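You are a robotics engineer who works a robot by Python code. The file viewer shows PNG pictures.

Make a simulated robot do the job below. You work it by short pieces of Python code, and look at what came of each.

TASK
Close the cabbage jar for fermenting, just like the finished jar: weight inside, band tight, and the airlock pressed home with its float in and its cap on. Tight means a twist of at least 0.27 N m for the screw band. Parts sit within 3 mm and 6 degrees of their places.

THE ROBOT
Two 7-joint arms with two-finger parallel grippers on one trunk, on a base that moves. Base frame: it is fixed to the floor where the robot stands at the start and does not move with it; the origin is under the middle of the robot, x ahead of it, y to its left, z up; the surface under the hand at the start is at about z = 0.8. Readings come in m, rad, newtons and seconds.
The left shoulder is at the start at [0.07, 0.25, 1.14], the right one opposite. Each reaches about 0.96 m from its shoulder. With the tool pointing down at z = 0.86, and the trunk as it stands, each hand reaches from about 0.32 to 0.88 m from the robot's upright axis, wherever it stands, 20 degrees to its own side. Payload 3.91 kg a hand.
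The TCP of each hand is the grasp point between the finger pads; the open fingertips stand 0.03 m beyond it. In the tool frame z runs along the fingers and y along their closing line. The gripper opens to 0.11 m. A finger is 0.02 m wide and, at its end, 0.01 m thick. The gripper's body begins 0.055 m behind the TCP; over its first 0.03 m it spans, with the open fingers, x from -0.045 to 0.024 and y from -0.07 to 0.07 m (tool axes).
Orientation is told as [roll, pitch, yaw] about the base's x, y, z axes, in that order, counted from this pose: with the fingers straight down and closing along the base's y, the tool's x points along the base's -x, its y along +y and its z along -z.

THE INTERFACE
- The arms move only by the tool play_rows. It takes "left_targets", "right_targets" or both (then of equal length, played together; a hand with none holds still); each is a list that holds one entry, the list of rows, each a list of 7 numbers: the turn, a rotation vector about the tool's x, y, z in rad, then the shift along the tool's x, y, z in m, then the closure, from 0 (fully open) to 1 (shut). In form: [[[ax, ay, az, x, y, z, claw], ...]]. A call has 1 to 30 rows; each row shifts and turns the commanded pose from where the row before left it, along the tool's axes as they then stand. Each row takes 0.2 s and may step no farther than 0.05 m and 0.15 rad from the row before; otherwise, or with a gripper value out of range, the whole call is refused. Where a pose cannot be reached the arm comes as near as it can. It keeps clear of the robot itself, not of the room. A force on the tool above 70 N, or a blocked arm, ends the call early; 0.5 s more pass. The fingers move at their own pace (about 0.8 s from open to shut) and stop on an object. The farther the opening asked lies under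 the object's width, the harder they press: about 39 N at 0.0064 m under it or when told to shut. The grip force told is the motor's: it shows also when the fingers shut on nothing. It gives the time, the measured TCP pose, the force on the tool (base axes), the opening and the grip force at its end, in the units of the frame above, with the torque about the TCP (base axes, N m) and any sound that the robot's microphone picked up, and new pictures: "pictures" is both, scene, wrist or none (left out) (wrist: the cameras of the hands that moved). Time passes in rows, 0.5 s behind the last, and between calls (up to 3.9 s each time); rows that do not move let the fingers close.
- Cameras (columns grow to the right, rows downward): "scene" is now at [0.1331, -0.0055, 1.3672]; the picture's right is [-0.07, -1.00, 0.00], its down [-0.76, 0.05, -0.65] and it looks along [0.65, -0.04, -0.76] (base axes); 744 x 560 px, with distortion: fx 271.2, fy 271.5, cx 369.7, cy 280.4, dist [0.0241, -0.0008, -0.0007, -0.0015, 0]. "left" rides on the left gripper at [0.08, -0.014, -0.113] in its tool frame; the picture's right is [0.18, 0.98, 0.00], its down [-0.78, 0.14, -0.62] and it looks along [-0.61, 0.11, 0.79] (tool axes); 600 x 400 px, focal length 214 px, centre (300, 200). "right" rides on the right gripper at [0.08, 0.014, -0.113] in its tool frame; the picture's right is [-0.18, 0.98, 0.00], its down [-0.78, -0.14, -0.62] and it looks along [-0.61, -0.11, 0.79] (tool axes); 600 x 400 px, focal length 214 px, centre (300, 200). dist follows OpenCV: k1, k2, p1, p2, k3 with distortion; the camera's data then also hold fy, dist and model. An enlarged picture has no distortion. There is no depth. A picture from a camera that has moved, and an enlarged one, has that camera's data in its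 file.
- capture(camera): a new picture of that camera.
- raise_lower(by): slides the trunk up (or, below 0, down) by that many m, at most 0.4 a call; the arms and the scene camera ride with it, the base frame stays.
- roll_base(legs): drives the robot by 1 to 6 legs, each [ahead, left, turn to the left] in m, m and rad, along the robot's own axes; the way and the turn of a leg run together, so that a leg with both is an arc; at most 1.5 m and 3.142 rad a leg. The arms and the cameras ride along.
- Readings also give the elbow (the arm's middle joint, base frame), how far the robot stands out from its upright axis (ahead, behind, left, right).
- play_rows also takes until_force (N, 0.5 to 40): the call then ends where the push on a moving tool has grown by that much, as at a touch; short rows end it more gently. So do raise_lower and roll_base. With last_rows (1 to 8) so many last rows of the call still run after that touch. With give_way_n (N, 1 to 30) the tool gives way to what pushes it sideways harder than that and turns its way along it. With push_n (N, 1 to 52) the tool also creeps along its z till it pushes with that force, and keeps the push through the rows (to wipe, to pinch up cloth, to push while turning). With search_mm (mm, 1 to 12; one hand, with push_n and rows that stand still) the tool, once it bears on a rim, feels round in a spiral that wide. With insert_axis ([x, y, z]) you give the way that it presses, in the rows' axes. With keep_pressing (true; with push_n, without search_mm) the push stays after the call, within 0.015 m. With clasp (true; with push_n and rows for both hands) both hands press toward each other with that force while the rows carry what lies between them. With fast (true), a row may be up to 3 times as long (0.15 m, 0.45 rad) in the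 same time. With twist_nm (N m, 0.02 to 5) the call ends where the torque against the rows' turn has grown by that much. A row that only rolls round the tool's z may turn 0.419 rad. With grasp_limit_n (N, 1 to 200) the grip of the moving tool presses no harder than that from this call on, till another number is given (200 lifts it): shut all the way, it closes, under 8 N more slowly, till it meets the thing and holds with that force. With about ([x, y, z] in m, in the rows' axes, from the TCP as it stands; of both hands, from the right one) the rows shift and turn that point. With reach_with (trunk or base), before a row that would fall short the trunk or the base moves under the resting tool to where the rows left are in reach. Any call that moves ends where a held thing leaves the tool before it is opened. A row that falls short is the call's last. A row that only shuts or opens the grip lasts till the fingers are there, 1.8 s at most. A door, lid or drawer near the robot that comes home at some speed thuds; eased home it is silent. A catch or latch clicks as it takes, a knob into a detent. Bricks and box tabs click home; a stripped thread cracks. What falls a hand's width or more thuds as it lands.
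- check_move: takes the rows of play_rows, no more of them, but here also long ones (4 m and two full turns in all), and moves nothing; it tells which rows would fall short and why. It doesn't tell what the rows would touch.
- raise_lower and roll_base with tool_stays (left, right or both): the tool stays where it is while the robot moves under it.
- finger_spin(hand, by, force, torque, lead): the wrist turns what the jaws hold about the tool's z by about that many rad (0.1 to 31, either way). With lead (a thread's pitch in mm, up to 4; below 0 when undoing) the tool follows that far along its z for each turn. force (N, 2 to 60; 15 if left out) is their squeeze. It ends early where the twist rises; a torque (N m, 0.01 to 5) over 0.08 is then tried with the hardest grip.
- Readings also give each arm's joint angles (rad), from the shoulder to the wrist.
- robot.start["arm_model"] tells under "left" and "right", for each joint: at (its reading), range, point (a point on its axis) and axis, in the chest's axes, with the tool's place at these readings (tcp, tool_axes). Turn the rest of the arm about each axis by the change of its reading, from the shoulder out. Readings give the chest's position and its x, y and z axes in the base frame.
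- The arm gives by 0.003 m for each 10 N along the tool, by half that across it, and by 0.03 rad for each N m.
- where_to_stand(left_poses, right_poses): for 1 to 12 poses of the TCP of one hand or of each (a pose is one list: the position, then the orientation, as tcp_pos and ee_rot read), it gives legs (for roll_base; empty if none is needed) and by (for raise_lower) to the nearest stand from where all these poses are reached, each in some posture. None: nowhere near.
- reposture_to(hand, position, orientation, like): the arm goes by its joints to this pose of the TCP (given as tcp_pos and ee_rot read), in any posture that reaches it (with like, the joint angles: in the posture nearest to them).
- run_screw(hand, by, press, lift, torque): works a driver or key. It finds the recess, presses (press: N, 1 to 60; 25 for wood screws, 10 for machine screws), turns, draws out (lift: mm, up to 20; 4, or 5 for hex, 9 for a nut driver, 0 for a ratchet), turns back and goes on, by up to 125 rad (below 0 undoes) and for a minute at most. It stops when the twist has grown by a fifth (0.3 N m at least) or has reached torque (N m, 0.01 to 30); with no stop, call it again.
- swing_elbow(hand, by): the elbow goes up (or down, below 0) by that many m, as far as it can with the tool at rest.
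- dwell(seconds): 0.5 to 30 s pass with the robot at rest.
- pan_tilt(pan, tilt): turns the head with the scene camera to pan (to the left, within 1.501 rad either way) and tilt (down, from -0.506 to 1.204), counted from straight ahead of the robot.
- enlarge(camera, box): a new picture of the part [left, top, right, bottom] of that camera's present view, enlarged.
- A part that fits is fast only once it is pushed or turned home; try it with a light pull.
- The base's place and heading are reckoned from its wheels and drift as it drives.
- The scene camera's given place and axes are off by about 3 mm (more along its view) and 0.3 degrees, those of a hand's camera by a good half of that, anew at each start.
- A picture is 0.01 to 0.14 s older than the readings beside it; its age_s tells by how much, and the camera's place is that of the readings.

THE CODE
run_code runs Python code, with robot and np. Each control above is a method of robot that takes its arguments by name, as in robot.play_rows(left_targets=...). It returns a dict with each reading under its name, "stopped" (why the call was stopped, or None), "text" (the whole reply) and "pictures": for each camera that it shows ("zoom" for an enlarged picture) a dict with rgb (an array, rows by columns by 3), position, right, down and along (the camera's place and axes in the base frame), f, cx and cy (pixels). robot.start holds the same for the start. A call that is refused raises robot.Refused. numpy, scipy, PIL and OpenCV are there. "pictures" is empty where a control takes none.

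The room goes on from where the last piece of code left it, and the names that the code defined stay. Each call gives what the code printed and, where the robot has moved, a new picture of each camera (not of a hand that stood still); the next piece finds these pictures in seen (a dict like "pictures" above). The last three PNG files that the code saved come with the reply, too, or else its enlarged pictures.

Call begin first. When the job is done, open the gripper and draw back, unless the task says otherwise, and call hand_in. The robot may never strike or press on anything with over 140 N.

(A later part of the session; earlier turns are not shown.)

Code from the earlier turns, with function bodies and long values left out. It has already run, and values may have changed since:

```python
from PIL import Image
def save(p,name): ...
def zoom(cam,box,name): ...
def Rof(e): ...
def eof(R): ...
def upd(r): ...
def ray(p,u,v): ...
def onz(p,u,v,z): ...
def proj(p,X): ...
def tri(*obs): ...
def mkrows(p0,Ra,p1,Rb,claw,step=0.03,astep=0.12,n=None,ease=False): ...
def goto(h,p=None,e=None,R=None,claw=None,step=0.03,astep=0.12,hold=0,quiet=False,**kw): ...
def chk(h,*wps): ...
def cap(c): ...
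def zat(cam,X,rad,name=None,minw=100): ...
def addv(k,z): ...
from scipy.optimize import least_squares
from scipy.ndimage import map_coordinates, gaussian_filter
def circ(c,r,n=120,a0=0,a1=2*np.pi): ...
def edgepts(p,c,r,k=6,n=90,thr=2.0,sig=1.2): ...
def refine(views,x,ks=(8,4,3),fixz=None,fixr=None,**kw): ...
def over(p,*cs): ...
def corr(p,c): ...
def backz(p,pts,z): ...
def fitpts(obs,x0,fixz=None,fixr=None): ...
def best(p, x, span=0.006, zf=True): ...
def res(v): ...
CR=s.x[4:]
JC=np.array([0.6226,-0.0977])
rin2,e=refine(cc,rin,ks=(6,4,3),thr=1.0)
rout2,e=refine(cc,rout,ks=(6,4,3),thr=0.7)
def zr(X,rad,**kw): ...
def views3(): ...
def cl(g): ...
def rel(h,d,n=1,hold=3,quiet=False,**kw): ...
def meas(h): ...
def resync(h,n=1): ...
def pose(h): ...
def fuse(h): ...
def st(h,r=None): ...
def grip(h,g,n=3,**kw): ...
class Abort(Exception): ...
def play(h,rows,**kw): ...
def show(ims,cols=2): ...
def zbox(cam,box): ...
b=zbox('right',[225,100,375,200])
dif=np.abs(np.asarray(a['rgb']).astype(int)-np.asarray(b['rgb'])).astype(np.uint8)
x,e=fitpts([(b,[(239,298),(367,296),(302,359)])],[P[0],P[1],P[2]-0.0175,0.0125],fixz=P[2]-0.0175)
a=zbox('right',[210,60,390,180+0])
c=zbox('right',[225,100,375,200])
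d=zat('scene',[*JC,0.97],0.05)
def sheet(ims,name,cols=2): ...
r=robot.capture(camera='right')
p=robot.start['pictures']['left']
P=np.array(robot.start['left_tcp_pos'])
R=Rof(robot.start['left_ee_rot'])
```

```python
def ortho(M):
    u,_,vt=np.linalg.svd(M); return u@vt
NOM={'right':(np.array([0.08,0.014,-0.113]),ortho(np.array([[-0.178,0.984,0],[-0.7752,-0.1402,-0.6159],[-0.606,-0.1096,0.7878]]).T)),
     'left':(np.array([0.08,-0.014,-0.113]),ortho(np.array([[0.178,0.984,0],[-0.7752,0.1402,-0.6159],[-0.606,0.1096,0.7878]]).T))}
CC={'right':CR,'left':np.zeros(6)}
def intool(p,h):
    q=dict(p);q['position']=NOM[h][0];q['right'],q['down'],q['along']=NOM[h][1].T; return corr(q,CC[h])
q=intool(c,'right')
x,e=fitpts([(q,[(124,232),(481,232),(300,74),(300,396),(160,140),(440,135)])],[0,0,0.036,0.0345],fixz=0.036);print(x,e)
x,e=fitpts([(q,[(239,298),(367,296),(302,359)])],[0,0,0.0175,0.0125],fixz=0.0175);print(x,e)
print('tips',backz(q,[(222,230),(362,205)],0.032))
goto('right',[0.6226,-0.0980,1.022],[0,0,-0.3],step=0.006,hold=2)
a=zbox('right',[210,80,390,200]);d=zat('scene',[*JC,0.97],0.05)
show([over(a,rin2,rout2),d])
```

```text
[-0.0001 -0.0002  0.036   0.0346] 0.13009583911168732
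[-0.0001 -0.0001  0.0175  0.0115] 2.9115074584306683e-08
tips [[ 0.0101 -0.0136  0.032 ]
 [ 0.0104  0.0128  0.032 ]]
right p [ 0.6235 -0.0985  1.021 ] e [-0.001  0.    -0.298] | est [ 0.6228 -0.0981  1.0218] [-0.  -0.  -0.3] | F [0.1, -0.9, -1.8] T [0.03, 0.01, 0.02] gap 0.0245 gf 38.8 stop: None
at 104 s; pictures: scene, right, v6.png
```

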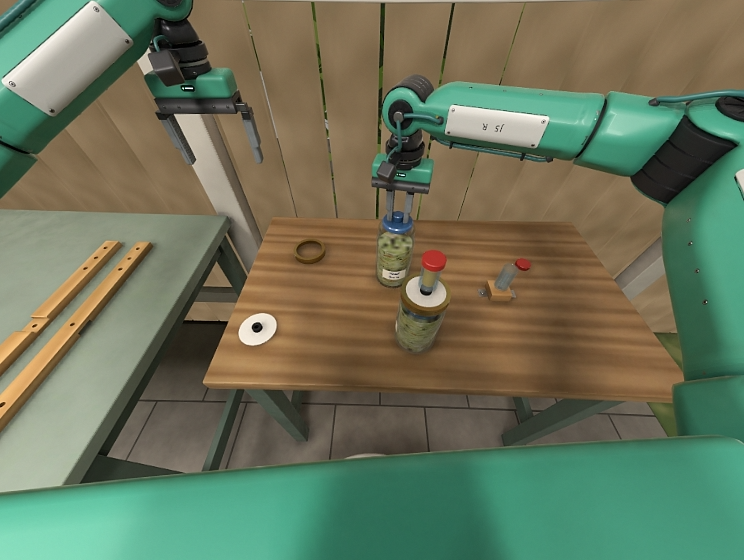

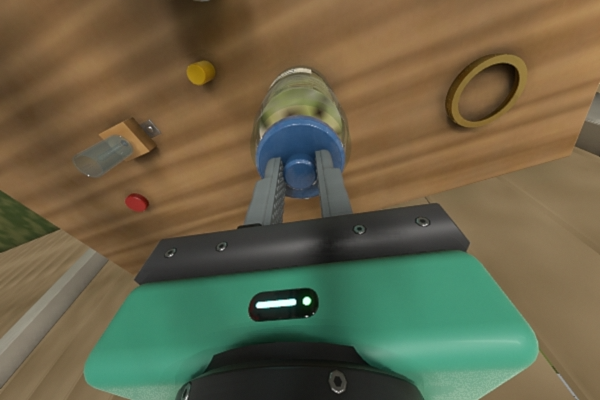

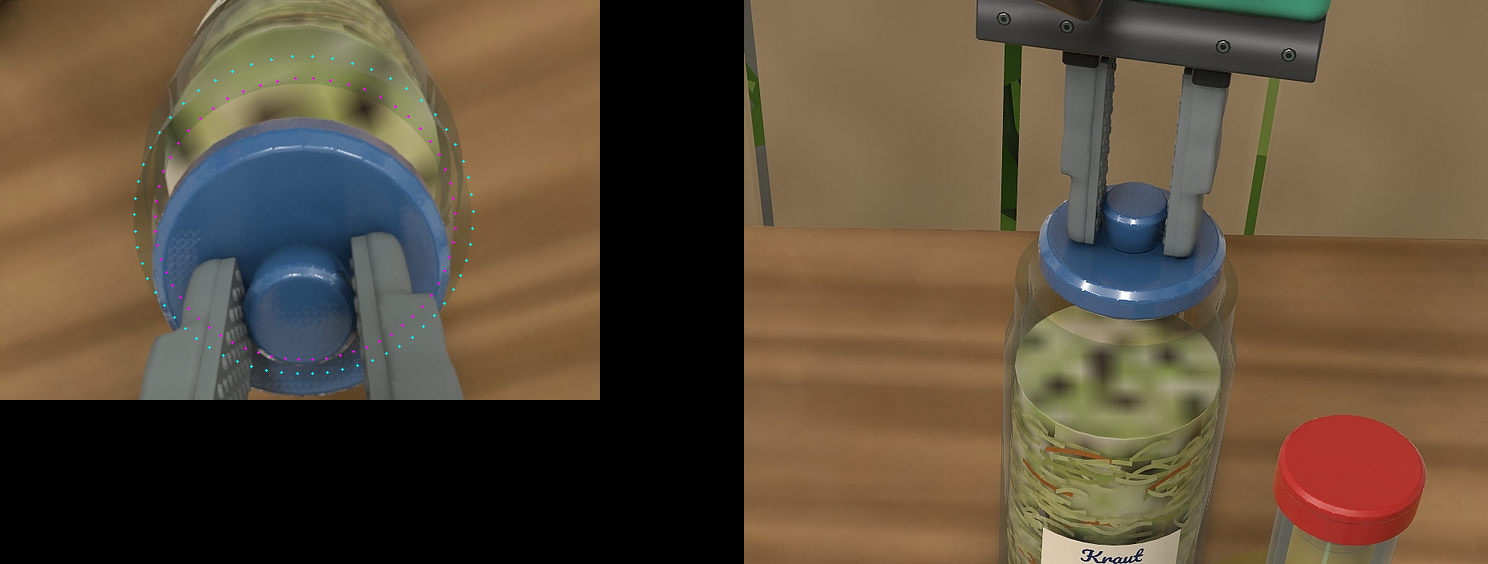

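```python
r=goto('right',[0.6228,-0.0978,0.998],step=0.002,until_force=2.5,hold=3)
a=zbox('right',[210,80,390,200])
if not r['stopped']:
    r=goto('right',[0.6228,-0.0978,0.962],step=0.0015,until_force=2.5)
r=upd(robot.dwell(seconds=0.8));print(r['right_mean force']);st('right')
b=zbox('right',[210,80,390,200]);d=zat('scene',[*JC,0.95],0.05)
show([over(a,rin2,rout2),over(b,rin2,rout2),d])
```

```text
right p [ 0.623  -0.0978  0.9986] e [-0.001  0.002 -0.307] | est [ 0.6228 -0.0978  0.9981] [-0.     0.    -0.301] | F [0.8, -0.4, -1.4] T [-0.01, 0.0, -0.01] gap 0.0245 gf 39.0 stop: None
right p [ 0.6231 -0.0972  0.9718] e [ 0.001  0.002 -0.307] | est [ 0.6228 -0.0978  0.9718] [-0.     0.    -0.301] | F [-0.2, -0.3, 0.2] T [0.06, -0.02, -0.05] gap 0.0245 gf 38.9 stop: stopped in row 22 (right hand): the force on the tool changed by as much as was asked; the commanded pose now lies on the row's line, as far along as the tool got
[0.04, 0.07, -0.39]
right p [ 0.6231 -0.0973  0.9718] e [ 0.001  0.002 -0.307] | est [ 0.6228 -0.0978  0.9718] [-0.     0.    -0.301] | F [0.2, 0.2, 0.4] T [0.08, -0.01, -0.05] gap 0.0245 gf 39.0 stop: None
at 113 s; pictures: scene, right, v7.png
```

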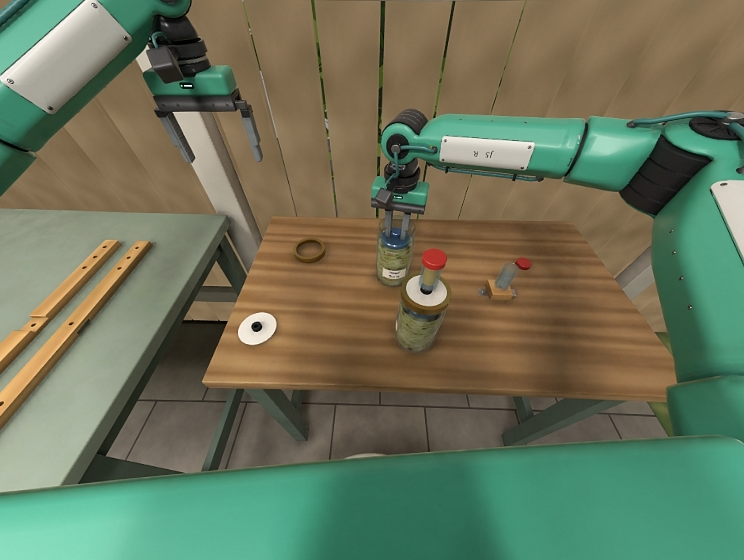

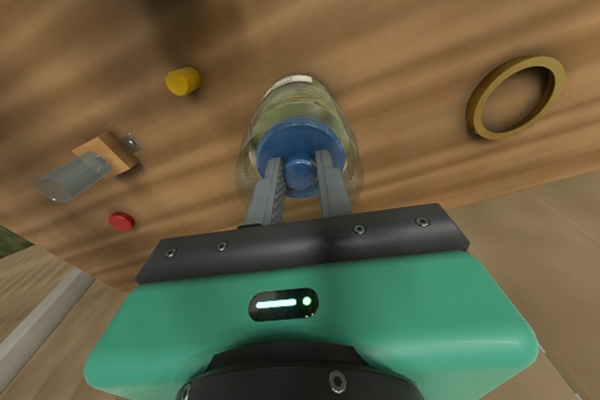

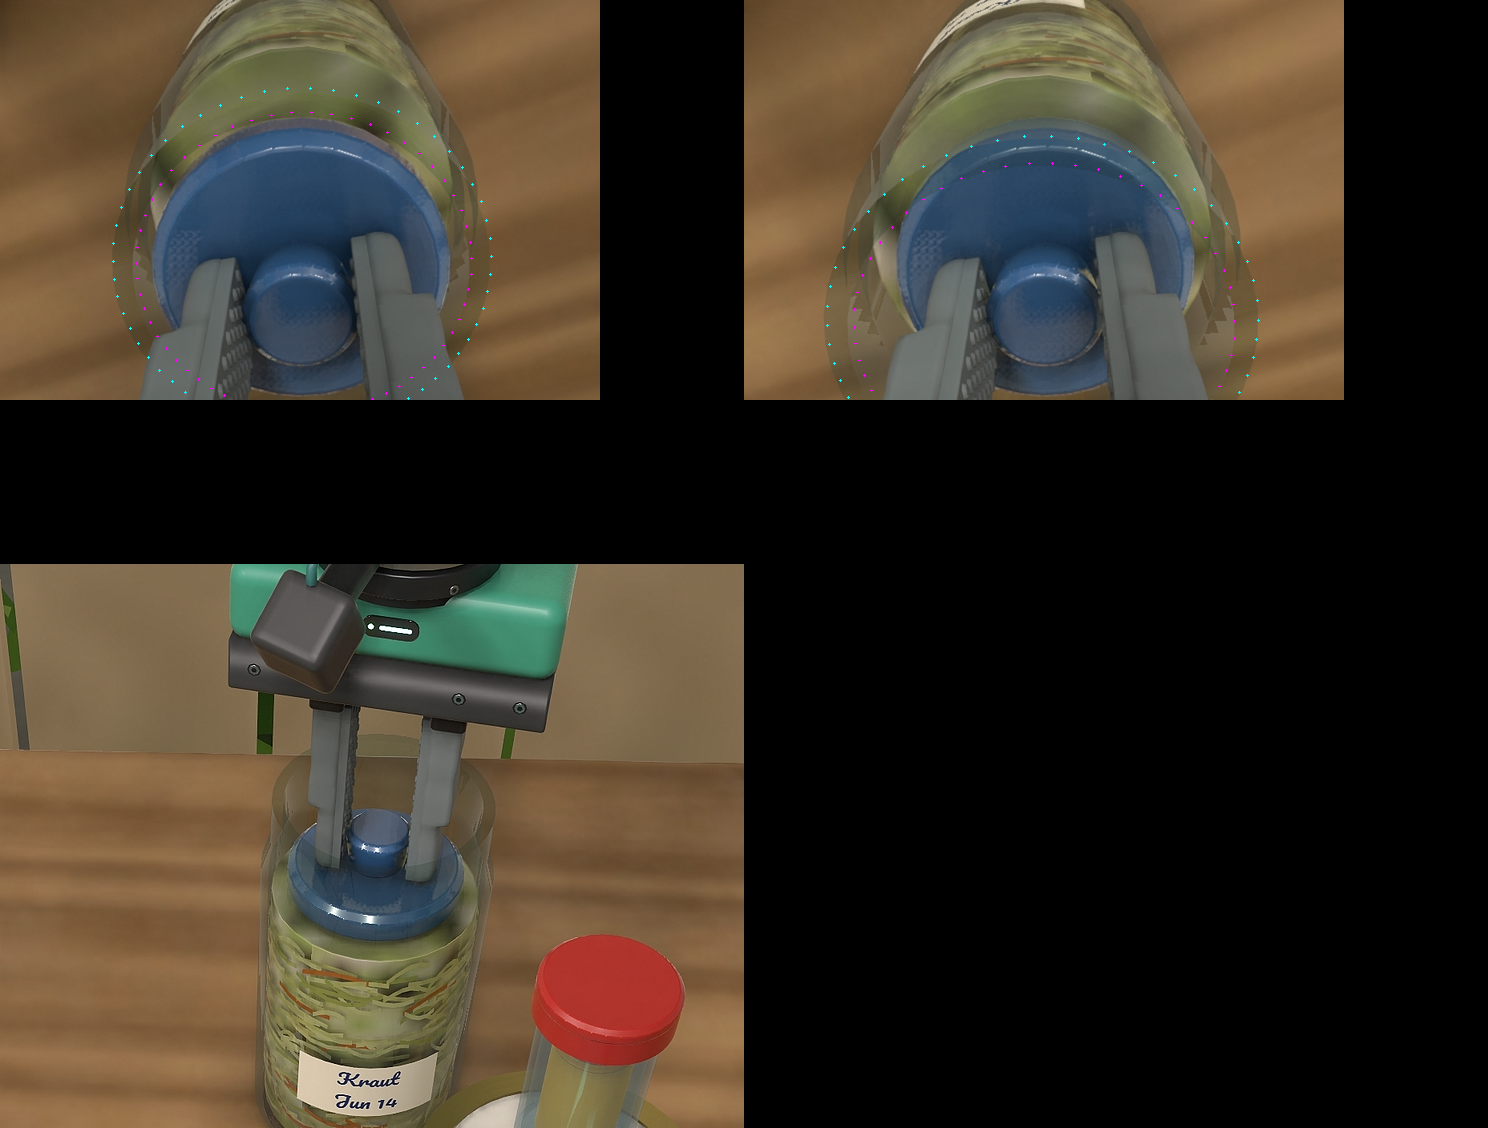

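```python
R=pose('right')[1]
rel('right',[0,0,0.001],hold=1,quiet=True)
rel('right',R@np.array([0,-0.0008,0]),hold=1,quiet=True)
rel('right',[0,0,-0.0014],n=2,hold=4)
grip('right',0.033,n=4)
P=pose('right')[0]
goto('right',[P[0],P[1],1.06],step=0.008,hold=2)
wv=[]
grip('right',0.11,n=3)
for yaw in (0.6,-0.9,-2.4):
    goto('right',[JC[0]+0.03*np.cos(yaw),JC[1]+0.03*np.sin(yaw),1.06],[0,0,yaw],hold=3,quiet=True)
    wv.append(zr([*JC,0.95],0.05))
ims=[]
for p in wv:
    ro=best(p,np.array([*JC,0.966,0.0428]),0.003); ro,e=refine([p],ro,ks=(4,3),fixz=0.966,thr=0.7)
    w=best(p,np.array([*JC,0.9355,0.0346]),0.003); w,e2=refine([p],w,ks=(4,3),fixz=0.9355,fixr=0.0346)
    print(ro,e,w,e2,(w-ro)[:2]); ims.append(over(p,ro,w))
show(ims,3)
```

```text
right p [ 0.6226 -0.0973  0.9705] e [ 0.001  0.002 -0.307] | est [ 0.6227 -0.098   0.971 ] [-0.     0.001 -0.303] | F [0.1, -0.3, 1.2] T [0.03, 0.0, -0.02] gap 0.0245 gf 39.4 stop: None
   meanF [0.32, -0.17, 1.66]
right p [ 0.6225 -0.0975  0.9702] e [ 0.001  0.002 -0.307] | est [ 0.6227 -0.098   0.971 ] [-0.     0.001 -0.303] | F [-0.1, 0.3, 0.4] T [0.0, 0.02, -0.01] gap 0.0332 gf 0.0 stop: None
right p [ 0.6229 -0.0989  1.0587] e [-0.001  0.003 -0.307] | est [ 0.6227 -0.0982  1.0597] [-0.     0.001 -0.304] | F [-0.1, 0.2, 1.4] T [-0.02, 0.01, 0.01] gap 0.0332 gf 0.0 stop: None
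right p [ 0.6231 -0.0989  1.059 ] e [ 0.    -0.003 -0.307] | est [ 0.6227 -0.0982  1.0597] [-0.     0.001 -0.304] | F [-1.1, 0.5, 0.1] T [0.02, -0.02, 0.03] gap 0.1098 gf 0.1 stop: None
[ 0.623  -0.0965  0.966   0.0426] 0.13192180493551597 [ 0.6231 -0.0987  0.9355  0.0346] 0.11498093101430387 [ 0.0002 -0.0022]
[ 0.6231 -0.0964  0.966   0.0426] 0.11052959148630818 [ 0.6236 -0.0977  0.9355  0.0346] 0.15597430535468432 [ 0.0005 -0.0013]
[ 0.6239 -0.0979  0.966   0.0425] 0.10986166868360288 [ 0.6253 -0.0997  0.9355  0.0346] 0.1778966317475202 [ 0.0014 -0.0018]
at 130 s; pictures: scene, right, v8.png
```

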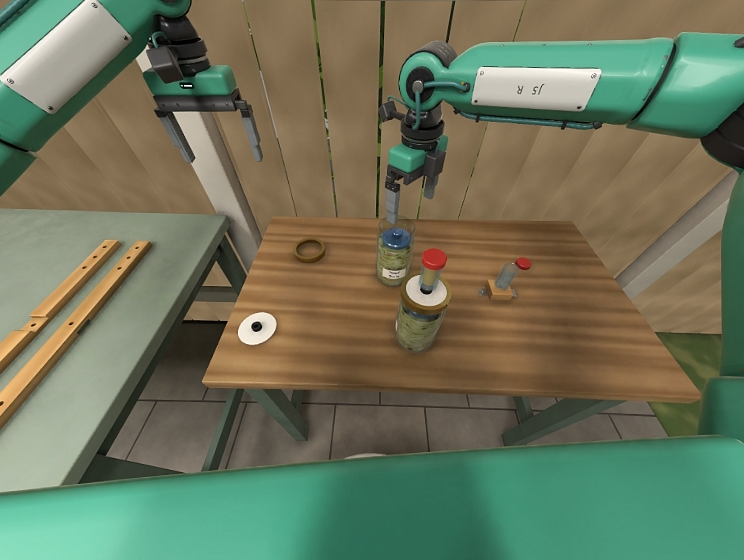

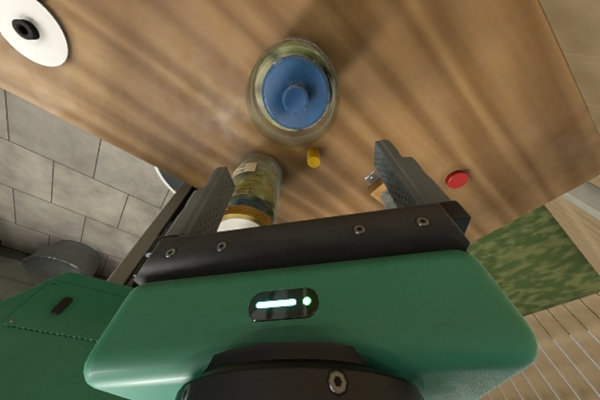

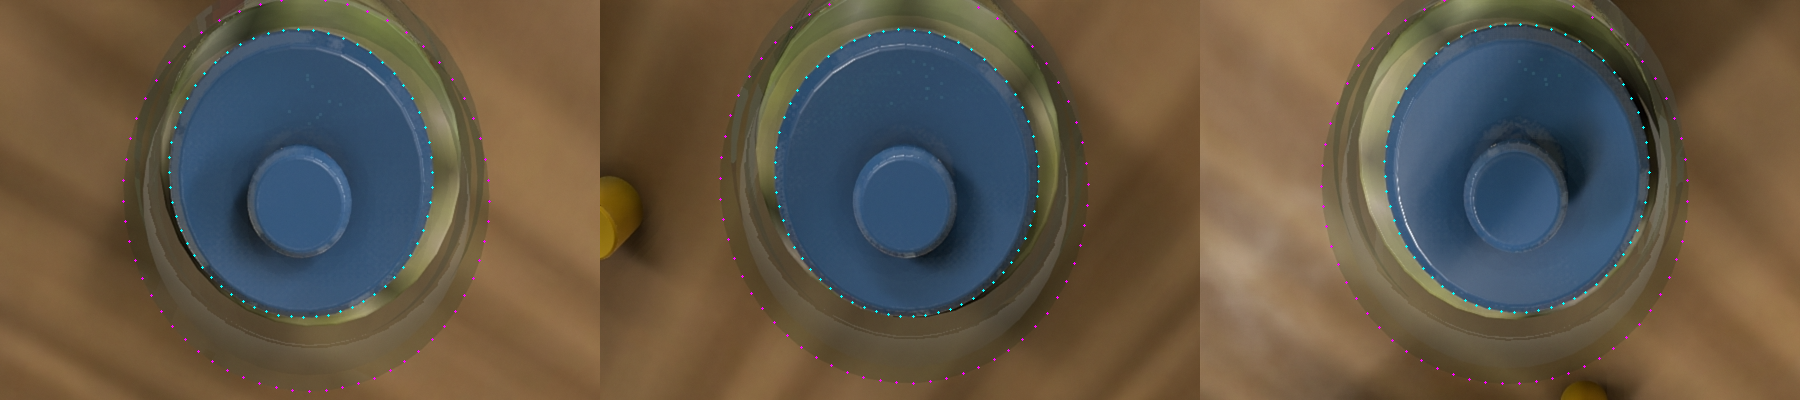

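```python
goto('right',[0.6238,-0.0985,1.04],[0,0,-0.3],claw=cl(0.034),hold=3)
goto('right',[0.6238,-0.0985,0.990],[0,0,-0.3],step=0.005,hold=3)
r=goto('right',[0.6238,-0.0985,0.9722],[0,0,-0.3],step=0.002,until_force=3,hold=2)
grip('right',0.0,n=5)
rel('right',[0,0,0.002],hold=4)
def rimtool(z0,guess=(0,0),box=[210,80,390,200]):
    p=robot.enlarge(camera='right',box=box)['pictures']['zoom'];q=intool(p,'right')
    return q
q=rimtool(0)
zt=pose('right')[0][2]-0.966
ro=best(q,np.array([0,0,zt,0.0426]),0.004); ro,e=refine([q],ro,ks=(4,3),fixz=zt,thr=0.7);print(ro,e)
ro2,e=refine([q],ro,ks=(4,3),fixr=0.0426,thr=0.7);print(ro2,e)
w=best(q,np.array([0,0,0.036,0.0346]),0.003); w,e2=refine([q],w,ks=(4,3),fixz=0.036,fixr=0.0346);print(w,e2)
show([over(q,ro,w)])
```

```text
right p [ 0.6245 -0.098   1.0405] e [ 0.002  0.002 -0.306] | est [ 0.6239 -0.0984  1.0401] [ 0.     0.    -0.301] | F [0.2, 0.3, -0.6] T [0.02, -0.01, -0.03] gap 0.0348 gf 0.1 stop: None
right p [ 0.625  -0.0972  0.9886] e [ 0.002  0.002 -0.306] | est [ 0.624  -0.0982  0.9897] [ 0.     0.    -0.301] | F [0.8, 0.2, 0.1] T [0.0, 0.03, -0.02] gap 0.0348 gf 0.1 stop: None
right p [ 0.6237 -0.0985  0.9717] e [-0.001  0.004 -0.297] | est [ 0.6238 -0.0985  0.9721] [-0.     0.001 -0.3  ] | F [-0.8, 0.1, -0.4] T [0.0, 0.04, -0.02] gap 0.0348 gf 0.1 stop: None
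right p [ 0.6236 -0.098   0.9718] e [ 0.002 -0.003 -0.3  ] | est [ 0.6237 -0.0984  0.972 ] [ 0.   0.  -0.3] | F [0.3, 0.7, 0.3] T [0.02, 0.02, -0.01] gap 0.0243 gf 39.0 stop: None
right p [ 0.6225 -0.0977  0.9734] e [ 0.002 -0.005 -0.3  ] | est [ 0.6235 -0.0983  0.9739] [ 0.    -0.001 -0.3  ] | F [0.0, -0.1, -1.3] T [-0.02, -0.03, 0.01] gap 0.0243 gf 39.3 stop: None
   meanF [0.1, 0.12, -1.29]
[ 0.0013 -0.0005  0.0079  0.0428] 0.13704092093784193
[ 0.0015 -0.0004  0.0075  0.0426] 0.13801537352930507
[ 0.0018 -0.0003  0.036   0.0346] 0.3398176071657826
at 142 s; pictures: scene, right, v9.png
```

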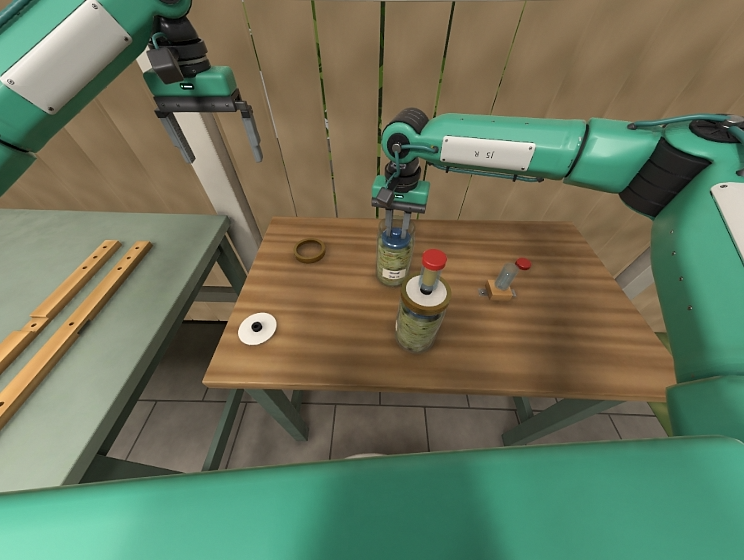

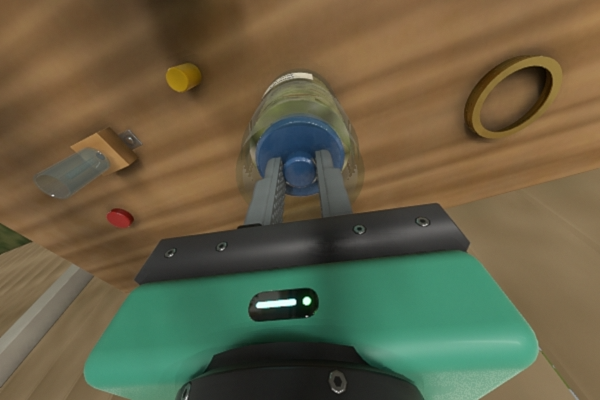

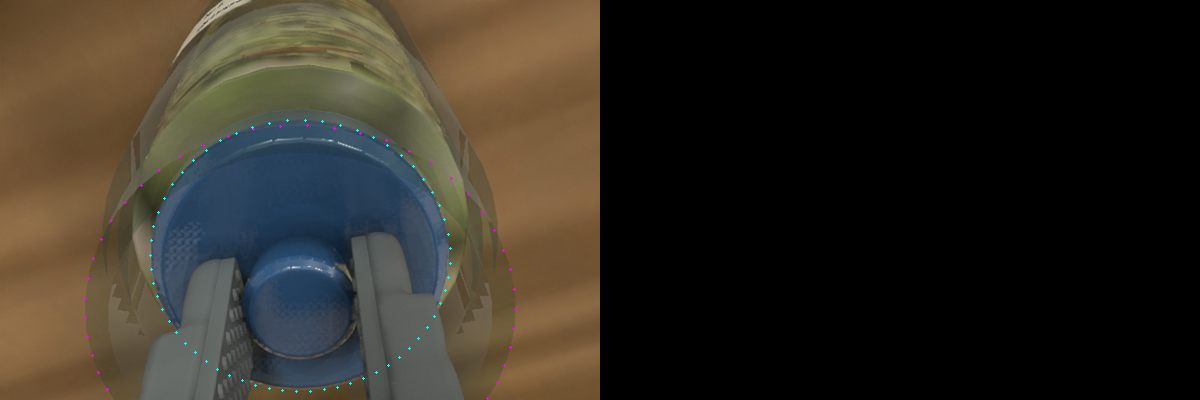

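```python
rel('right',[0,0,-0.0024],n=3,hold=4)
for g in (0.023,0.028,0.033): grip('right',g,n=2)
P=pose('right')[0]
goto('right',[P[0],P[1],1.06],step=0.008,hold=2)
wv=[]
grip('right',0.11,n=3)
for yaw in (0.6,-0.9,-2.4):
    goto('right',[JC[0]+0.03*np.cos(yaw),JC[1]+0.03*np.sin(yaw),1.06],[0,0,yaw],hold=3,quiet=True)
    wv.append(zr([*JC,0.95],0.05))
ims=[]
for p in wv:
    ro=best(p,np.array([*JC,0.966,0.0428]),0.003); ro,e=refine([p],ro,ks=(4,3),fixz=0.966,thr=0.7)
    w=best(p,np.array([*JC,0.9355,0.0346]),0.003); w,e2=refine([p],w,ks=(4,3),fixz=0.9355,fixr=0.0346)
    print(ro,e,w,e2,(w-ro)[:2]); ims.append(over(p,ro,w))
show(ims,3)
```

```text
right p [ 0.6241 -0.0982  0.9721] e [ 0.002 -0.005 -0.3  ] | est [ 0.6236 -0.0982  0.9716] [ 0.001 -0.001 -0.3  ] | F [0.0, -1.4, 2.3] T [0.0, 0.02, -0.01] gap 0.0243 gf 38.5 stop: None
   meanF [-0.22, -0.73, 2.21]
right p [ 0.6242 -0.0982  0.9721] e [ 0.002 -0.003 -0.3  ] | est [ 0.6236 -0.0982  0.9716] [ 0.001 -0.001 -0.3  ] | F [-0.3, -1.6, 2.7] T [-0.01, -0.01, -0.01] gap 0.025 gf 10.3 stop: None
right p [ 0.6237 -0.099   0.9713] e [ 0.    -0.003 -0.3  ] | est [ 0.6236 -0.0984  0.9716] [ 0.001 -0.002 -0.3  ] | F [-0.6, -0.3, -0.4] T [0.01, 0.01, 0.0] gap 0.0278 gf 0.0 stop: None
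right p [ 0.6238 -0.0992  0.9717] e [ 0.    -0.001 -0.3  ] | est [ 0.6237 -0.0986  0.9716] [ 0.    -0.001 -0.3  ] | F [-0.1, 0.7, 0.1] T [0.01, 0.0, 0.0] gap 0.0328 gf 0.1 stop: None
right p [ 0.6244 -0.0966  1.0605] e [ 0.    -0.001 -0.3  ] | est [ 0.6238 -0.0982  1.0601] [ 0.    -0.001 -0.3  ] | F [0.5, 0.3, 0.3] T [0.03, 0.0, -0.01] gap 0.0328 gf 0.0 stop: None
right p [ 0.6242 -0.0968  1.0601] e [-0.002  0.    -0.299] | est [ 0.6239 -0.0979  1.0601] [ 0.    -0.001 -0.3  ] | F [0.2, -0.2, 0.1] T [0.04, -0.01, 0.02] gap 0.1096 gf 0.0 stop: None
[ 0.6228 -0.0973  0.966   0.0428] 0.12058961710944659 [ 0.6235 -0.0986  0.9355  0.0346] 0.21984410648664054 [ 0.0008 -0.0013]
[ 0.6241 -0.0986  0.966   0.0427] 0.09872958131506707 [ 0.6251 -0.0992  0.9355  0.0346] 0.14078991342401348 [ 0.001  -0.0005]
[ 0.623  -0.0978  0.966   0.0424] 0.09950432894730088 [ 0.6249 -0.0986  0.9355  0.0346] 0.1640201825080295 [ 0.0019 -0.0008]
at 159 s; pictures: scene, right, v10.png
```

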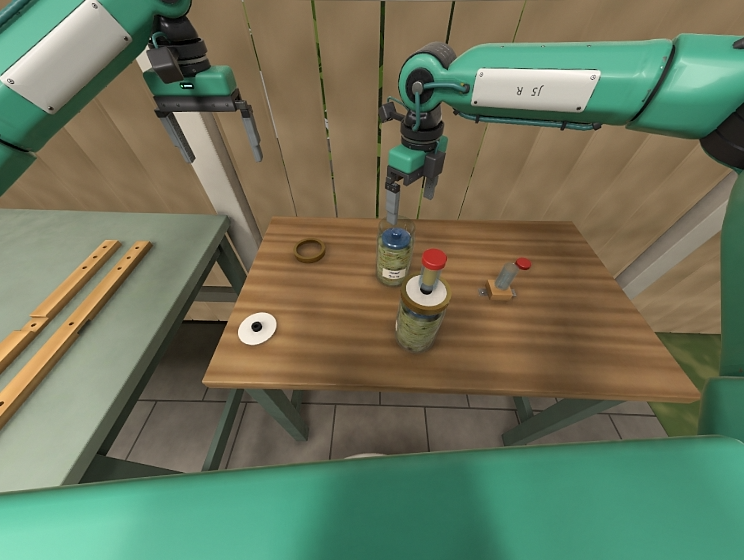

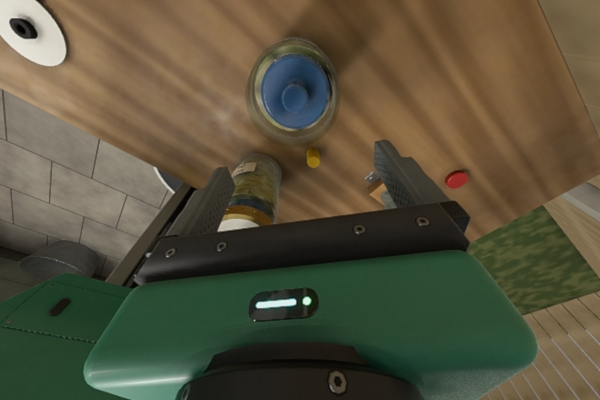

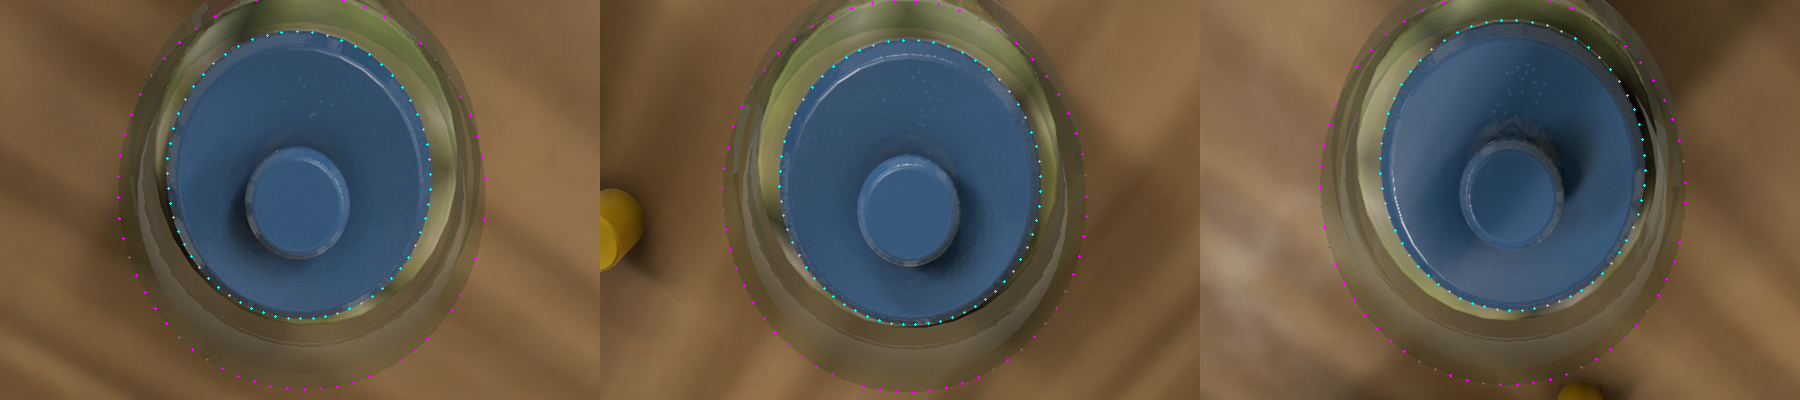

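```python
JC=np.array([0.6232,-0.0975]);ZR=0.966;ZT=0.7965
goto('right',[0.62,-0.16,1.12],[0,0,-1.2],quiet=True)
goto('right',[0.58,-0.36,1.12],[0,0,-0.3],hold=2)
resync('left')
LP=np.array([0.482,0.238])
r=goto('left',[0.52,0.24,1.0],[0,0,0],hold=3)
print([l for l in r['text'].split('\n') if 'allow' in l])
lv=[zat('left',[*LP,0.80],0.06)]
show(lv)
```

```text
right p [ 0.5808 -0.363   1.1214] e [ 0.005  0.    -0.3  ] | est [ 0.5802 -0.3606  1.1203] [ 0.001  0.    -0.3  ] | F [-1.1, 0.0, 0.4] T [-0.02, 0.0, 0.01] gap 0.1096 gf 0.1 stop: None
left p [0.5187 0.2401 1.0027] e [-0.001  0.001  0.002] | est [0.5193 0.2401 1.0013] [-0.001  0.     0.001] | F [-1.1, -0.9, 0.1] T [-0.01, 0.0, -0.01] gap 0.11 gf 0.2 stop: None
["left joints allow a turn about the tool's z of: [4.014, -1.92]"]
at 166 s; pictures: scene, right, left, v11.png
```

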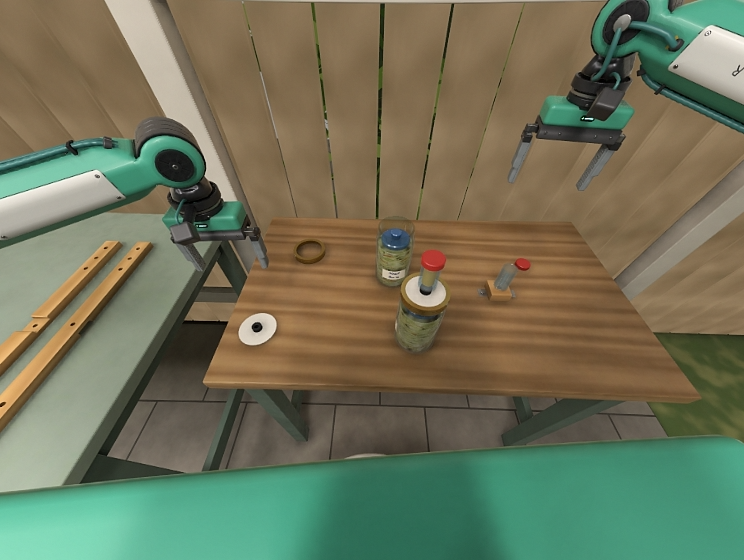

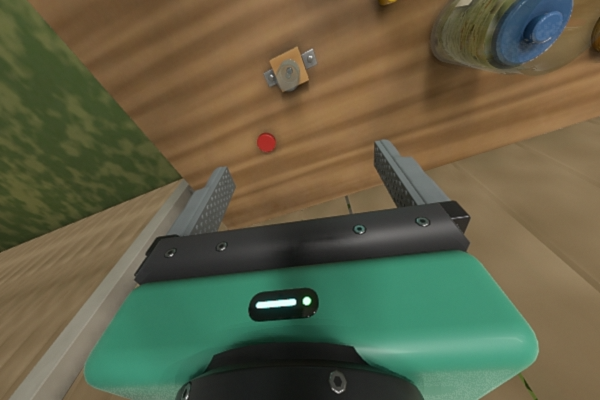

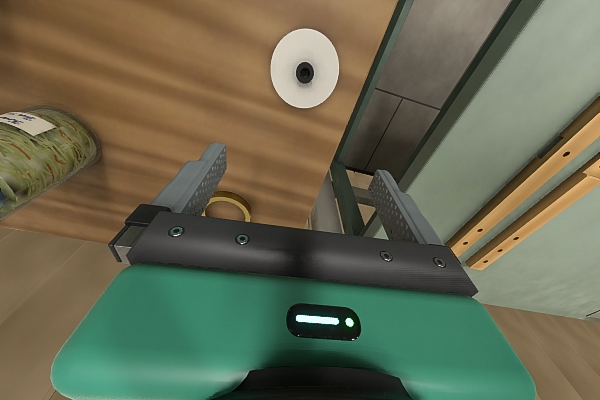

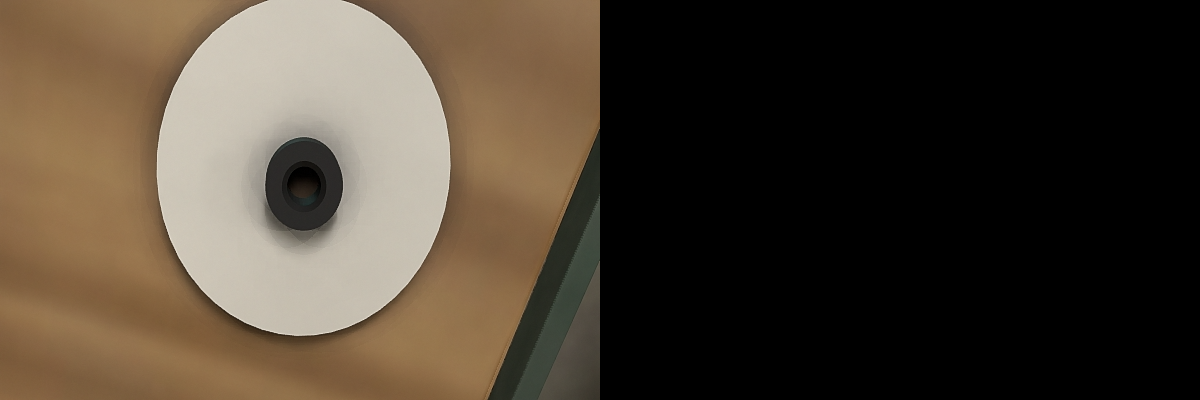

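```python
x=best(lv[0],np.array([*LP,0.803,0.042]),0.012); x,e=refine(lv,x,ks=(15,6,3),fixz=0.803);print(x,e); LP=x[:2]
for yaw,z,back in [(0.7,0.92,0.0),(1.5,0.88,-0.01),(0.2,0.96,0.04),(-0.6,0.88,0.0),(-1.3,0.95,-0.03),(-2.0,0.89,0.0),(-2.7,0.97,0.03),(-3.3,0.90,-0.02)]:
    p=[LP[0]-back*np.cos(yaw),LP[1]-back*np.sin(yaw),z]
    r=goto('left',p,[0,0,yaw],hold=3,quiet=True)
    lv.append(zat('left',[*LP,0.803],0.055))
obs=[];ims=[]
for p in lv:
    x=best(p,np.array([*LP,0.803,x[3]])); x,e=refine([p],x,ks=(5,3),fixz=0.803); print(x,round(e,2),np.array(p['position']))
    obs.append((p,edgepts(p,x[:3],x[3],2))); ims.append(over(p,x))
show(ims,3)
```

```text
[0.4759 0.237  0.803  0.0431] 0.05286383253696753
[0.4759 0.237  0.803  0.0431] 0.05 [0.4387 0.2241 1.1162]
[0.4759 0.2383 0.803  0.0435] 0.05 [0.4232 0.1763 1.0337]
[0.4746 0.2363 0.803  0.0435] 0.05 [0.4851 0.1645 0.9938]
[0.4765 0.2387 0.803  0.0434] 0.08 [0.3615 0.1997 1.0751]
[0.4783 0.2354 0.803  0.0437] 0.06 [0.4018 0.2683 0.9947]
[0.4767 0.236  0.803  0.043 ] 0.05 [0.4482 0.2797 1.0641]
[0.4777 0.2345 0.803  0.0433] 0.07 [0.497  0.3152 1.0032]
[0.4749 0.2347 0.803  0.0431] 0.06 [0.5664 0.2971 1.0844]
[0.4747 0.2348 0.803  0.0433] 0.05 [0.5364 0.2416 1.0141]
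at 182 s; pictures: scene, left, v12.png
```

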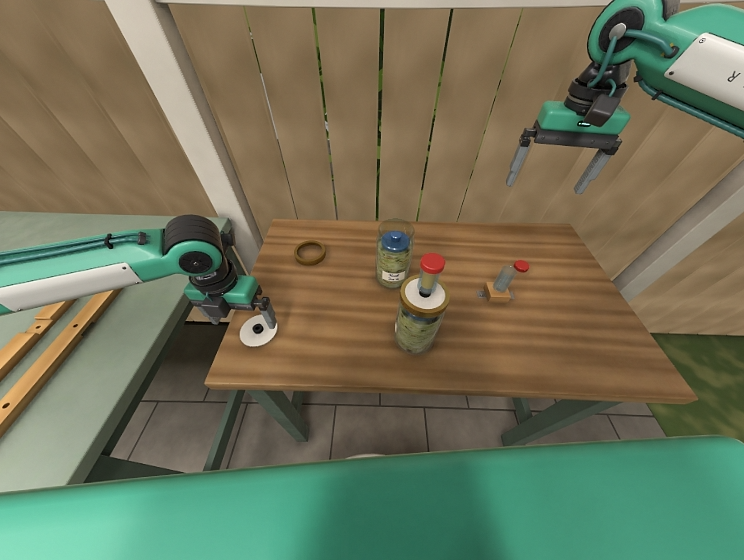

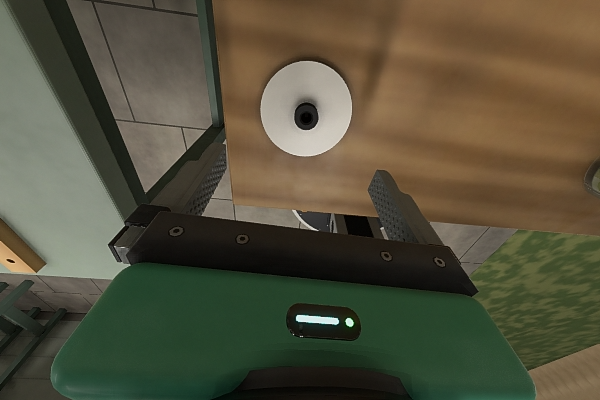

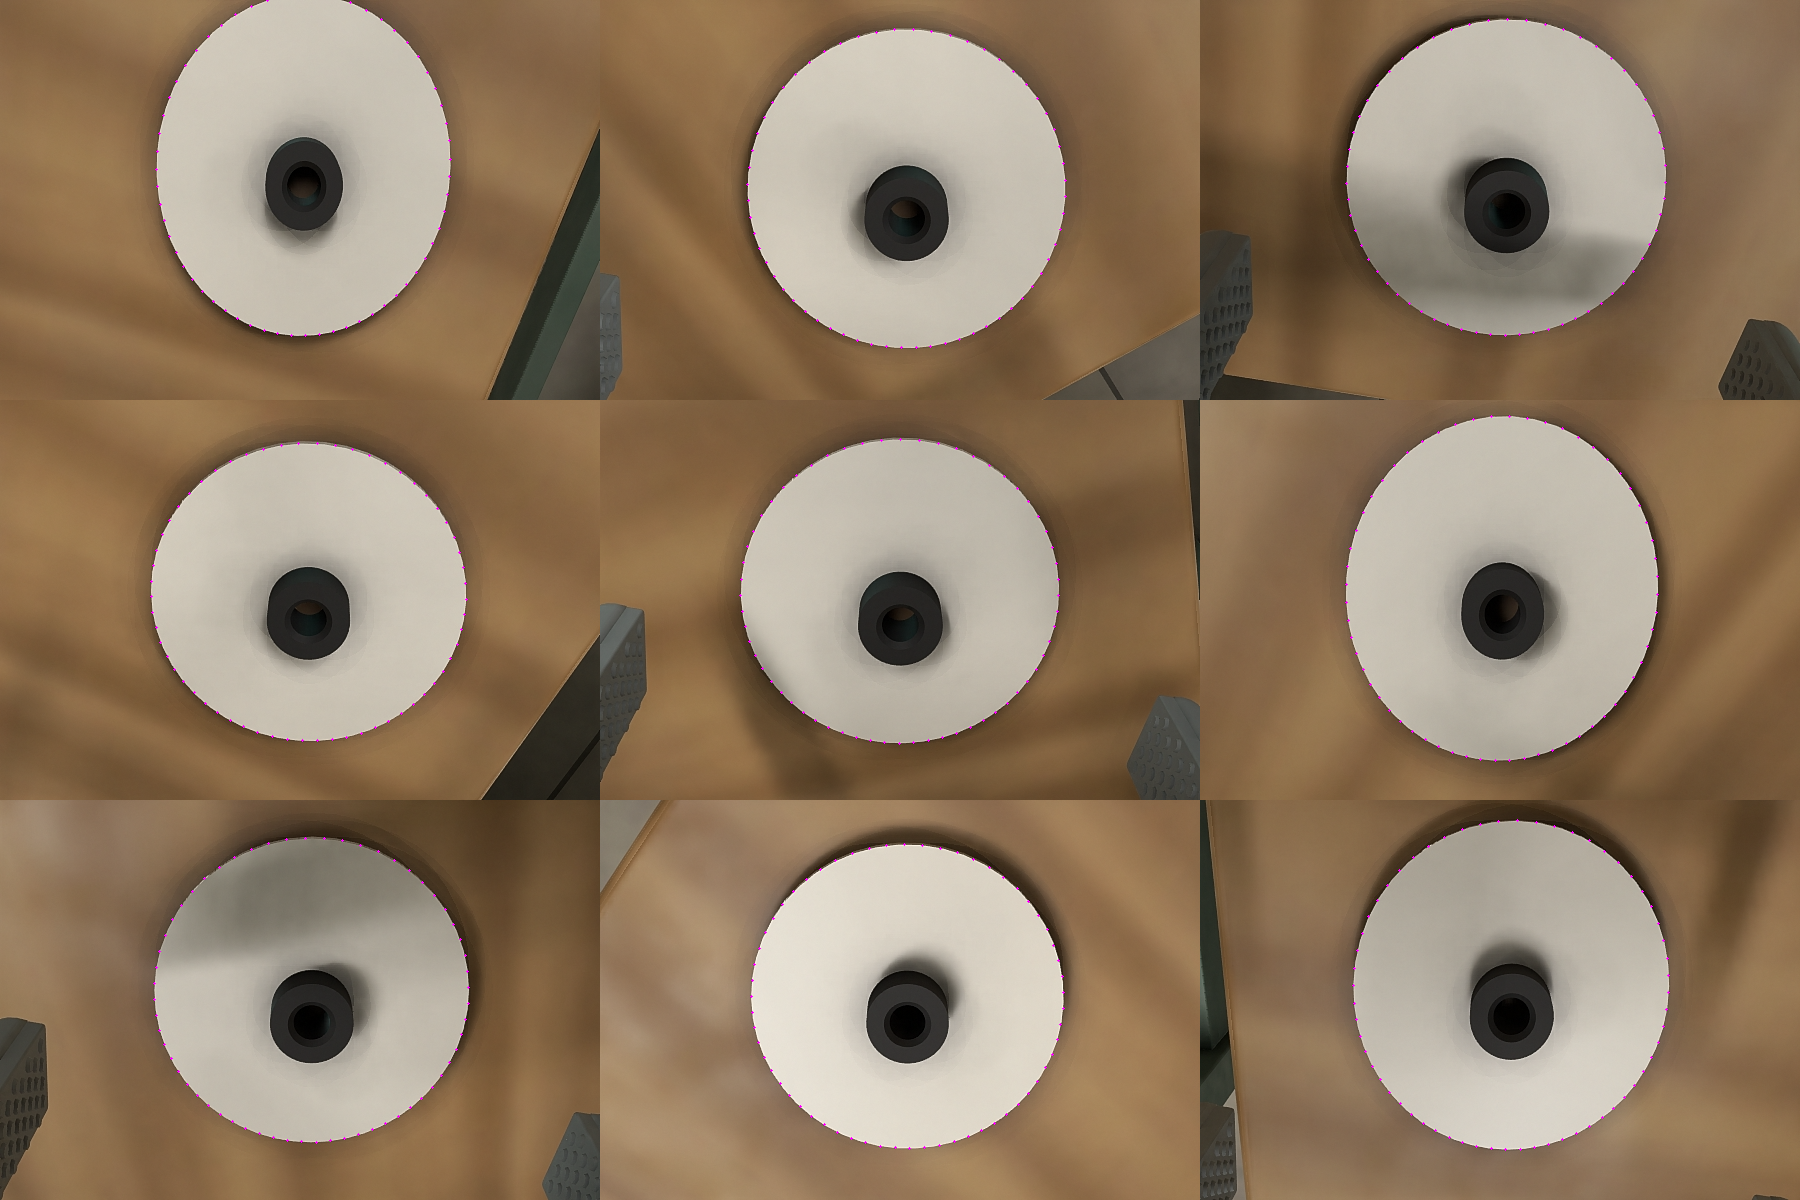

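```python
obsL=obs
def res(v):
    o=[]
    for p,pts in obsL:
        P=backz(corr(p,v[4:]),pts,v[2]); d=np.hypot(P[:,0]-v[0],P[:,1]-v[1])-v[3]
        o.append(d*1000/np.sqrt(len(pts))*1.4/0.8)
        o.append([d.mean()*1000/0.2])
    o.append(v[4:7]/0.0017);o.append(v[7:]/0.003)
    return np.concatenate(o)
s=least_squares(res,[*LP,0.803,0.043,0,0,0,0,0,0],x_scale=1e-3);print(s.x, np.sqrt(np.diag(np.linalg.inv(s.jac.T@s.jac))))
CC['left']=s.x[4:];LID=s.x[:4].copy();LP=LID[:2]
for p,pts in obsL: print(fitpts([(corr(p,CC['left']),pts)],s.x[:4],fixz=s.x[2])[0])
lc=[corr(p,CC['left']) for p in lv]
ims=[]
for p,(_,pts) in zip(lc[1:],obsL[1:]):
    x=fitpts([(p,pts)],LID,fixz=LID[2])[0]
    bb=[]
    im=gaussian_filter(np.asarray(p['rgb']).astype(float).mean(2),1.0);g=np.hypot(*np.gradient(im))
    for h in np.arange(0.004,0.02,0.0005):
        for rr in np.arange(0.009,0.013,0.0002):
            P=proj(p,circ([x[0],x[1],x[2]+h],rr,80));bb.append((map_coordinates(g,[P[:,1],P[:,0]],order=1).mean(),h,rr))
    bb=max(bb);print(np.array(bb)); ims.append(over(p,[x[0],x[1],x[2]+bb[1],bb[2]]))
goto('left',[*LP,0.90],[0,0,-1.5],quiet=True)
goto('left',[*LP,0.87],[0,0,0],claw=cl(0.036),hold=4)
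p=robot.enlarge(camera='left',box=[225,100,375,200])['pictures']['zoom'];qL=intool(p,'left')
show(ims[:2]+[qL],3)
```

```text
[ 0.4759  0.236   0.8071  0.0426 -0.001   0.0003  0.0002  0.0006 -0.0008
  0.0007] [0.0003 0.0003 0.0022 0.0003 0.0007 0.0012 0.0014 0.0025 0.0026 0.0028]
[0.4758 0.2357 0.8071 0.0426]
[0.4759 0.2366 0.8071 0.0427]
[0.4759 0.2351 0.8071 0.0425]
[0.4754 0.237  0.8071 0.0427]
[0.4764 0.2349 0.8071 0.0427]
[0.4753 0.236  0.8071 0.0424]
[0.4769 0.2362 0.8071 0.0424]
[0.4754 0.2365 0.8071 0.0425]
[0.4757 0.236  0.8071 0.0424]
[22.1294  0.01    0.011 ]
[18.4442  0.01    0.011 ]
[22.7603  0.0095  0.0112]
[20.997  0.01   0.011]
[21.6813  0.0065  0.0116]
[26.2473  0.01    0.011 ]
[32.4652  0.01    0.011 ]
[31.4853  0.01    0.011 ]
left p [0.4766 0.2351 0.8709] e [-0.001  0.004 -0.004] | est [0.476  0.2358 0.8702] [-0.     0.001 -0.001] | F [0.7, 0.9, -0.7] T [0.04, 0.02, 0.0] gap 0.0357 gf 0.1 stop: None
at 189 s; pictures: scene, left, v13.png
```

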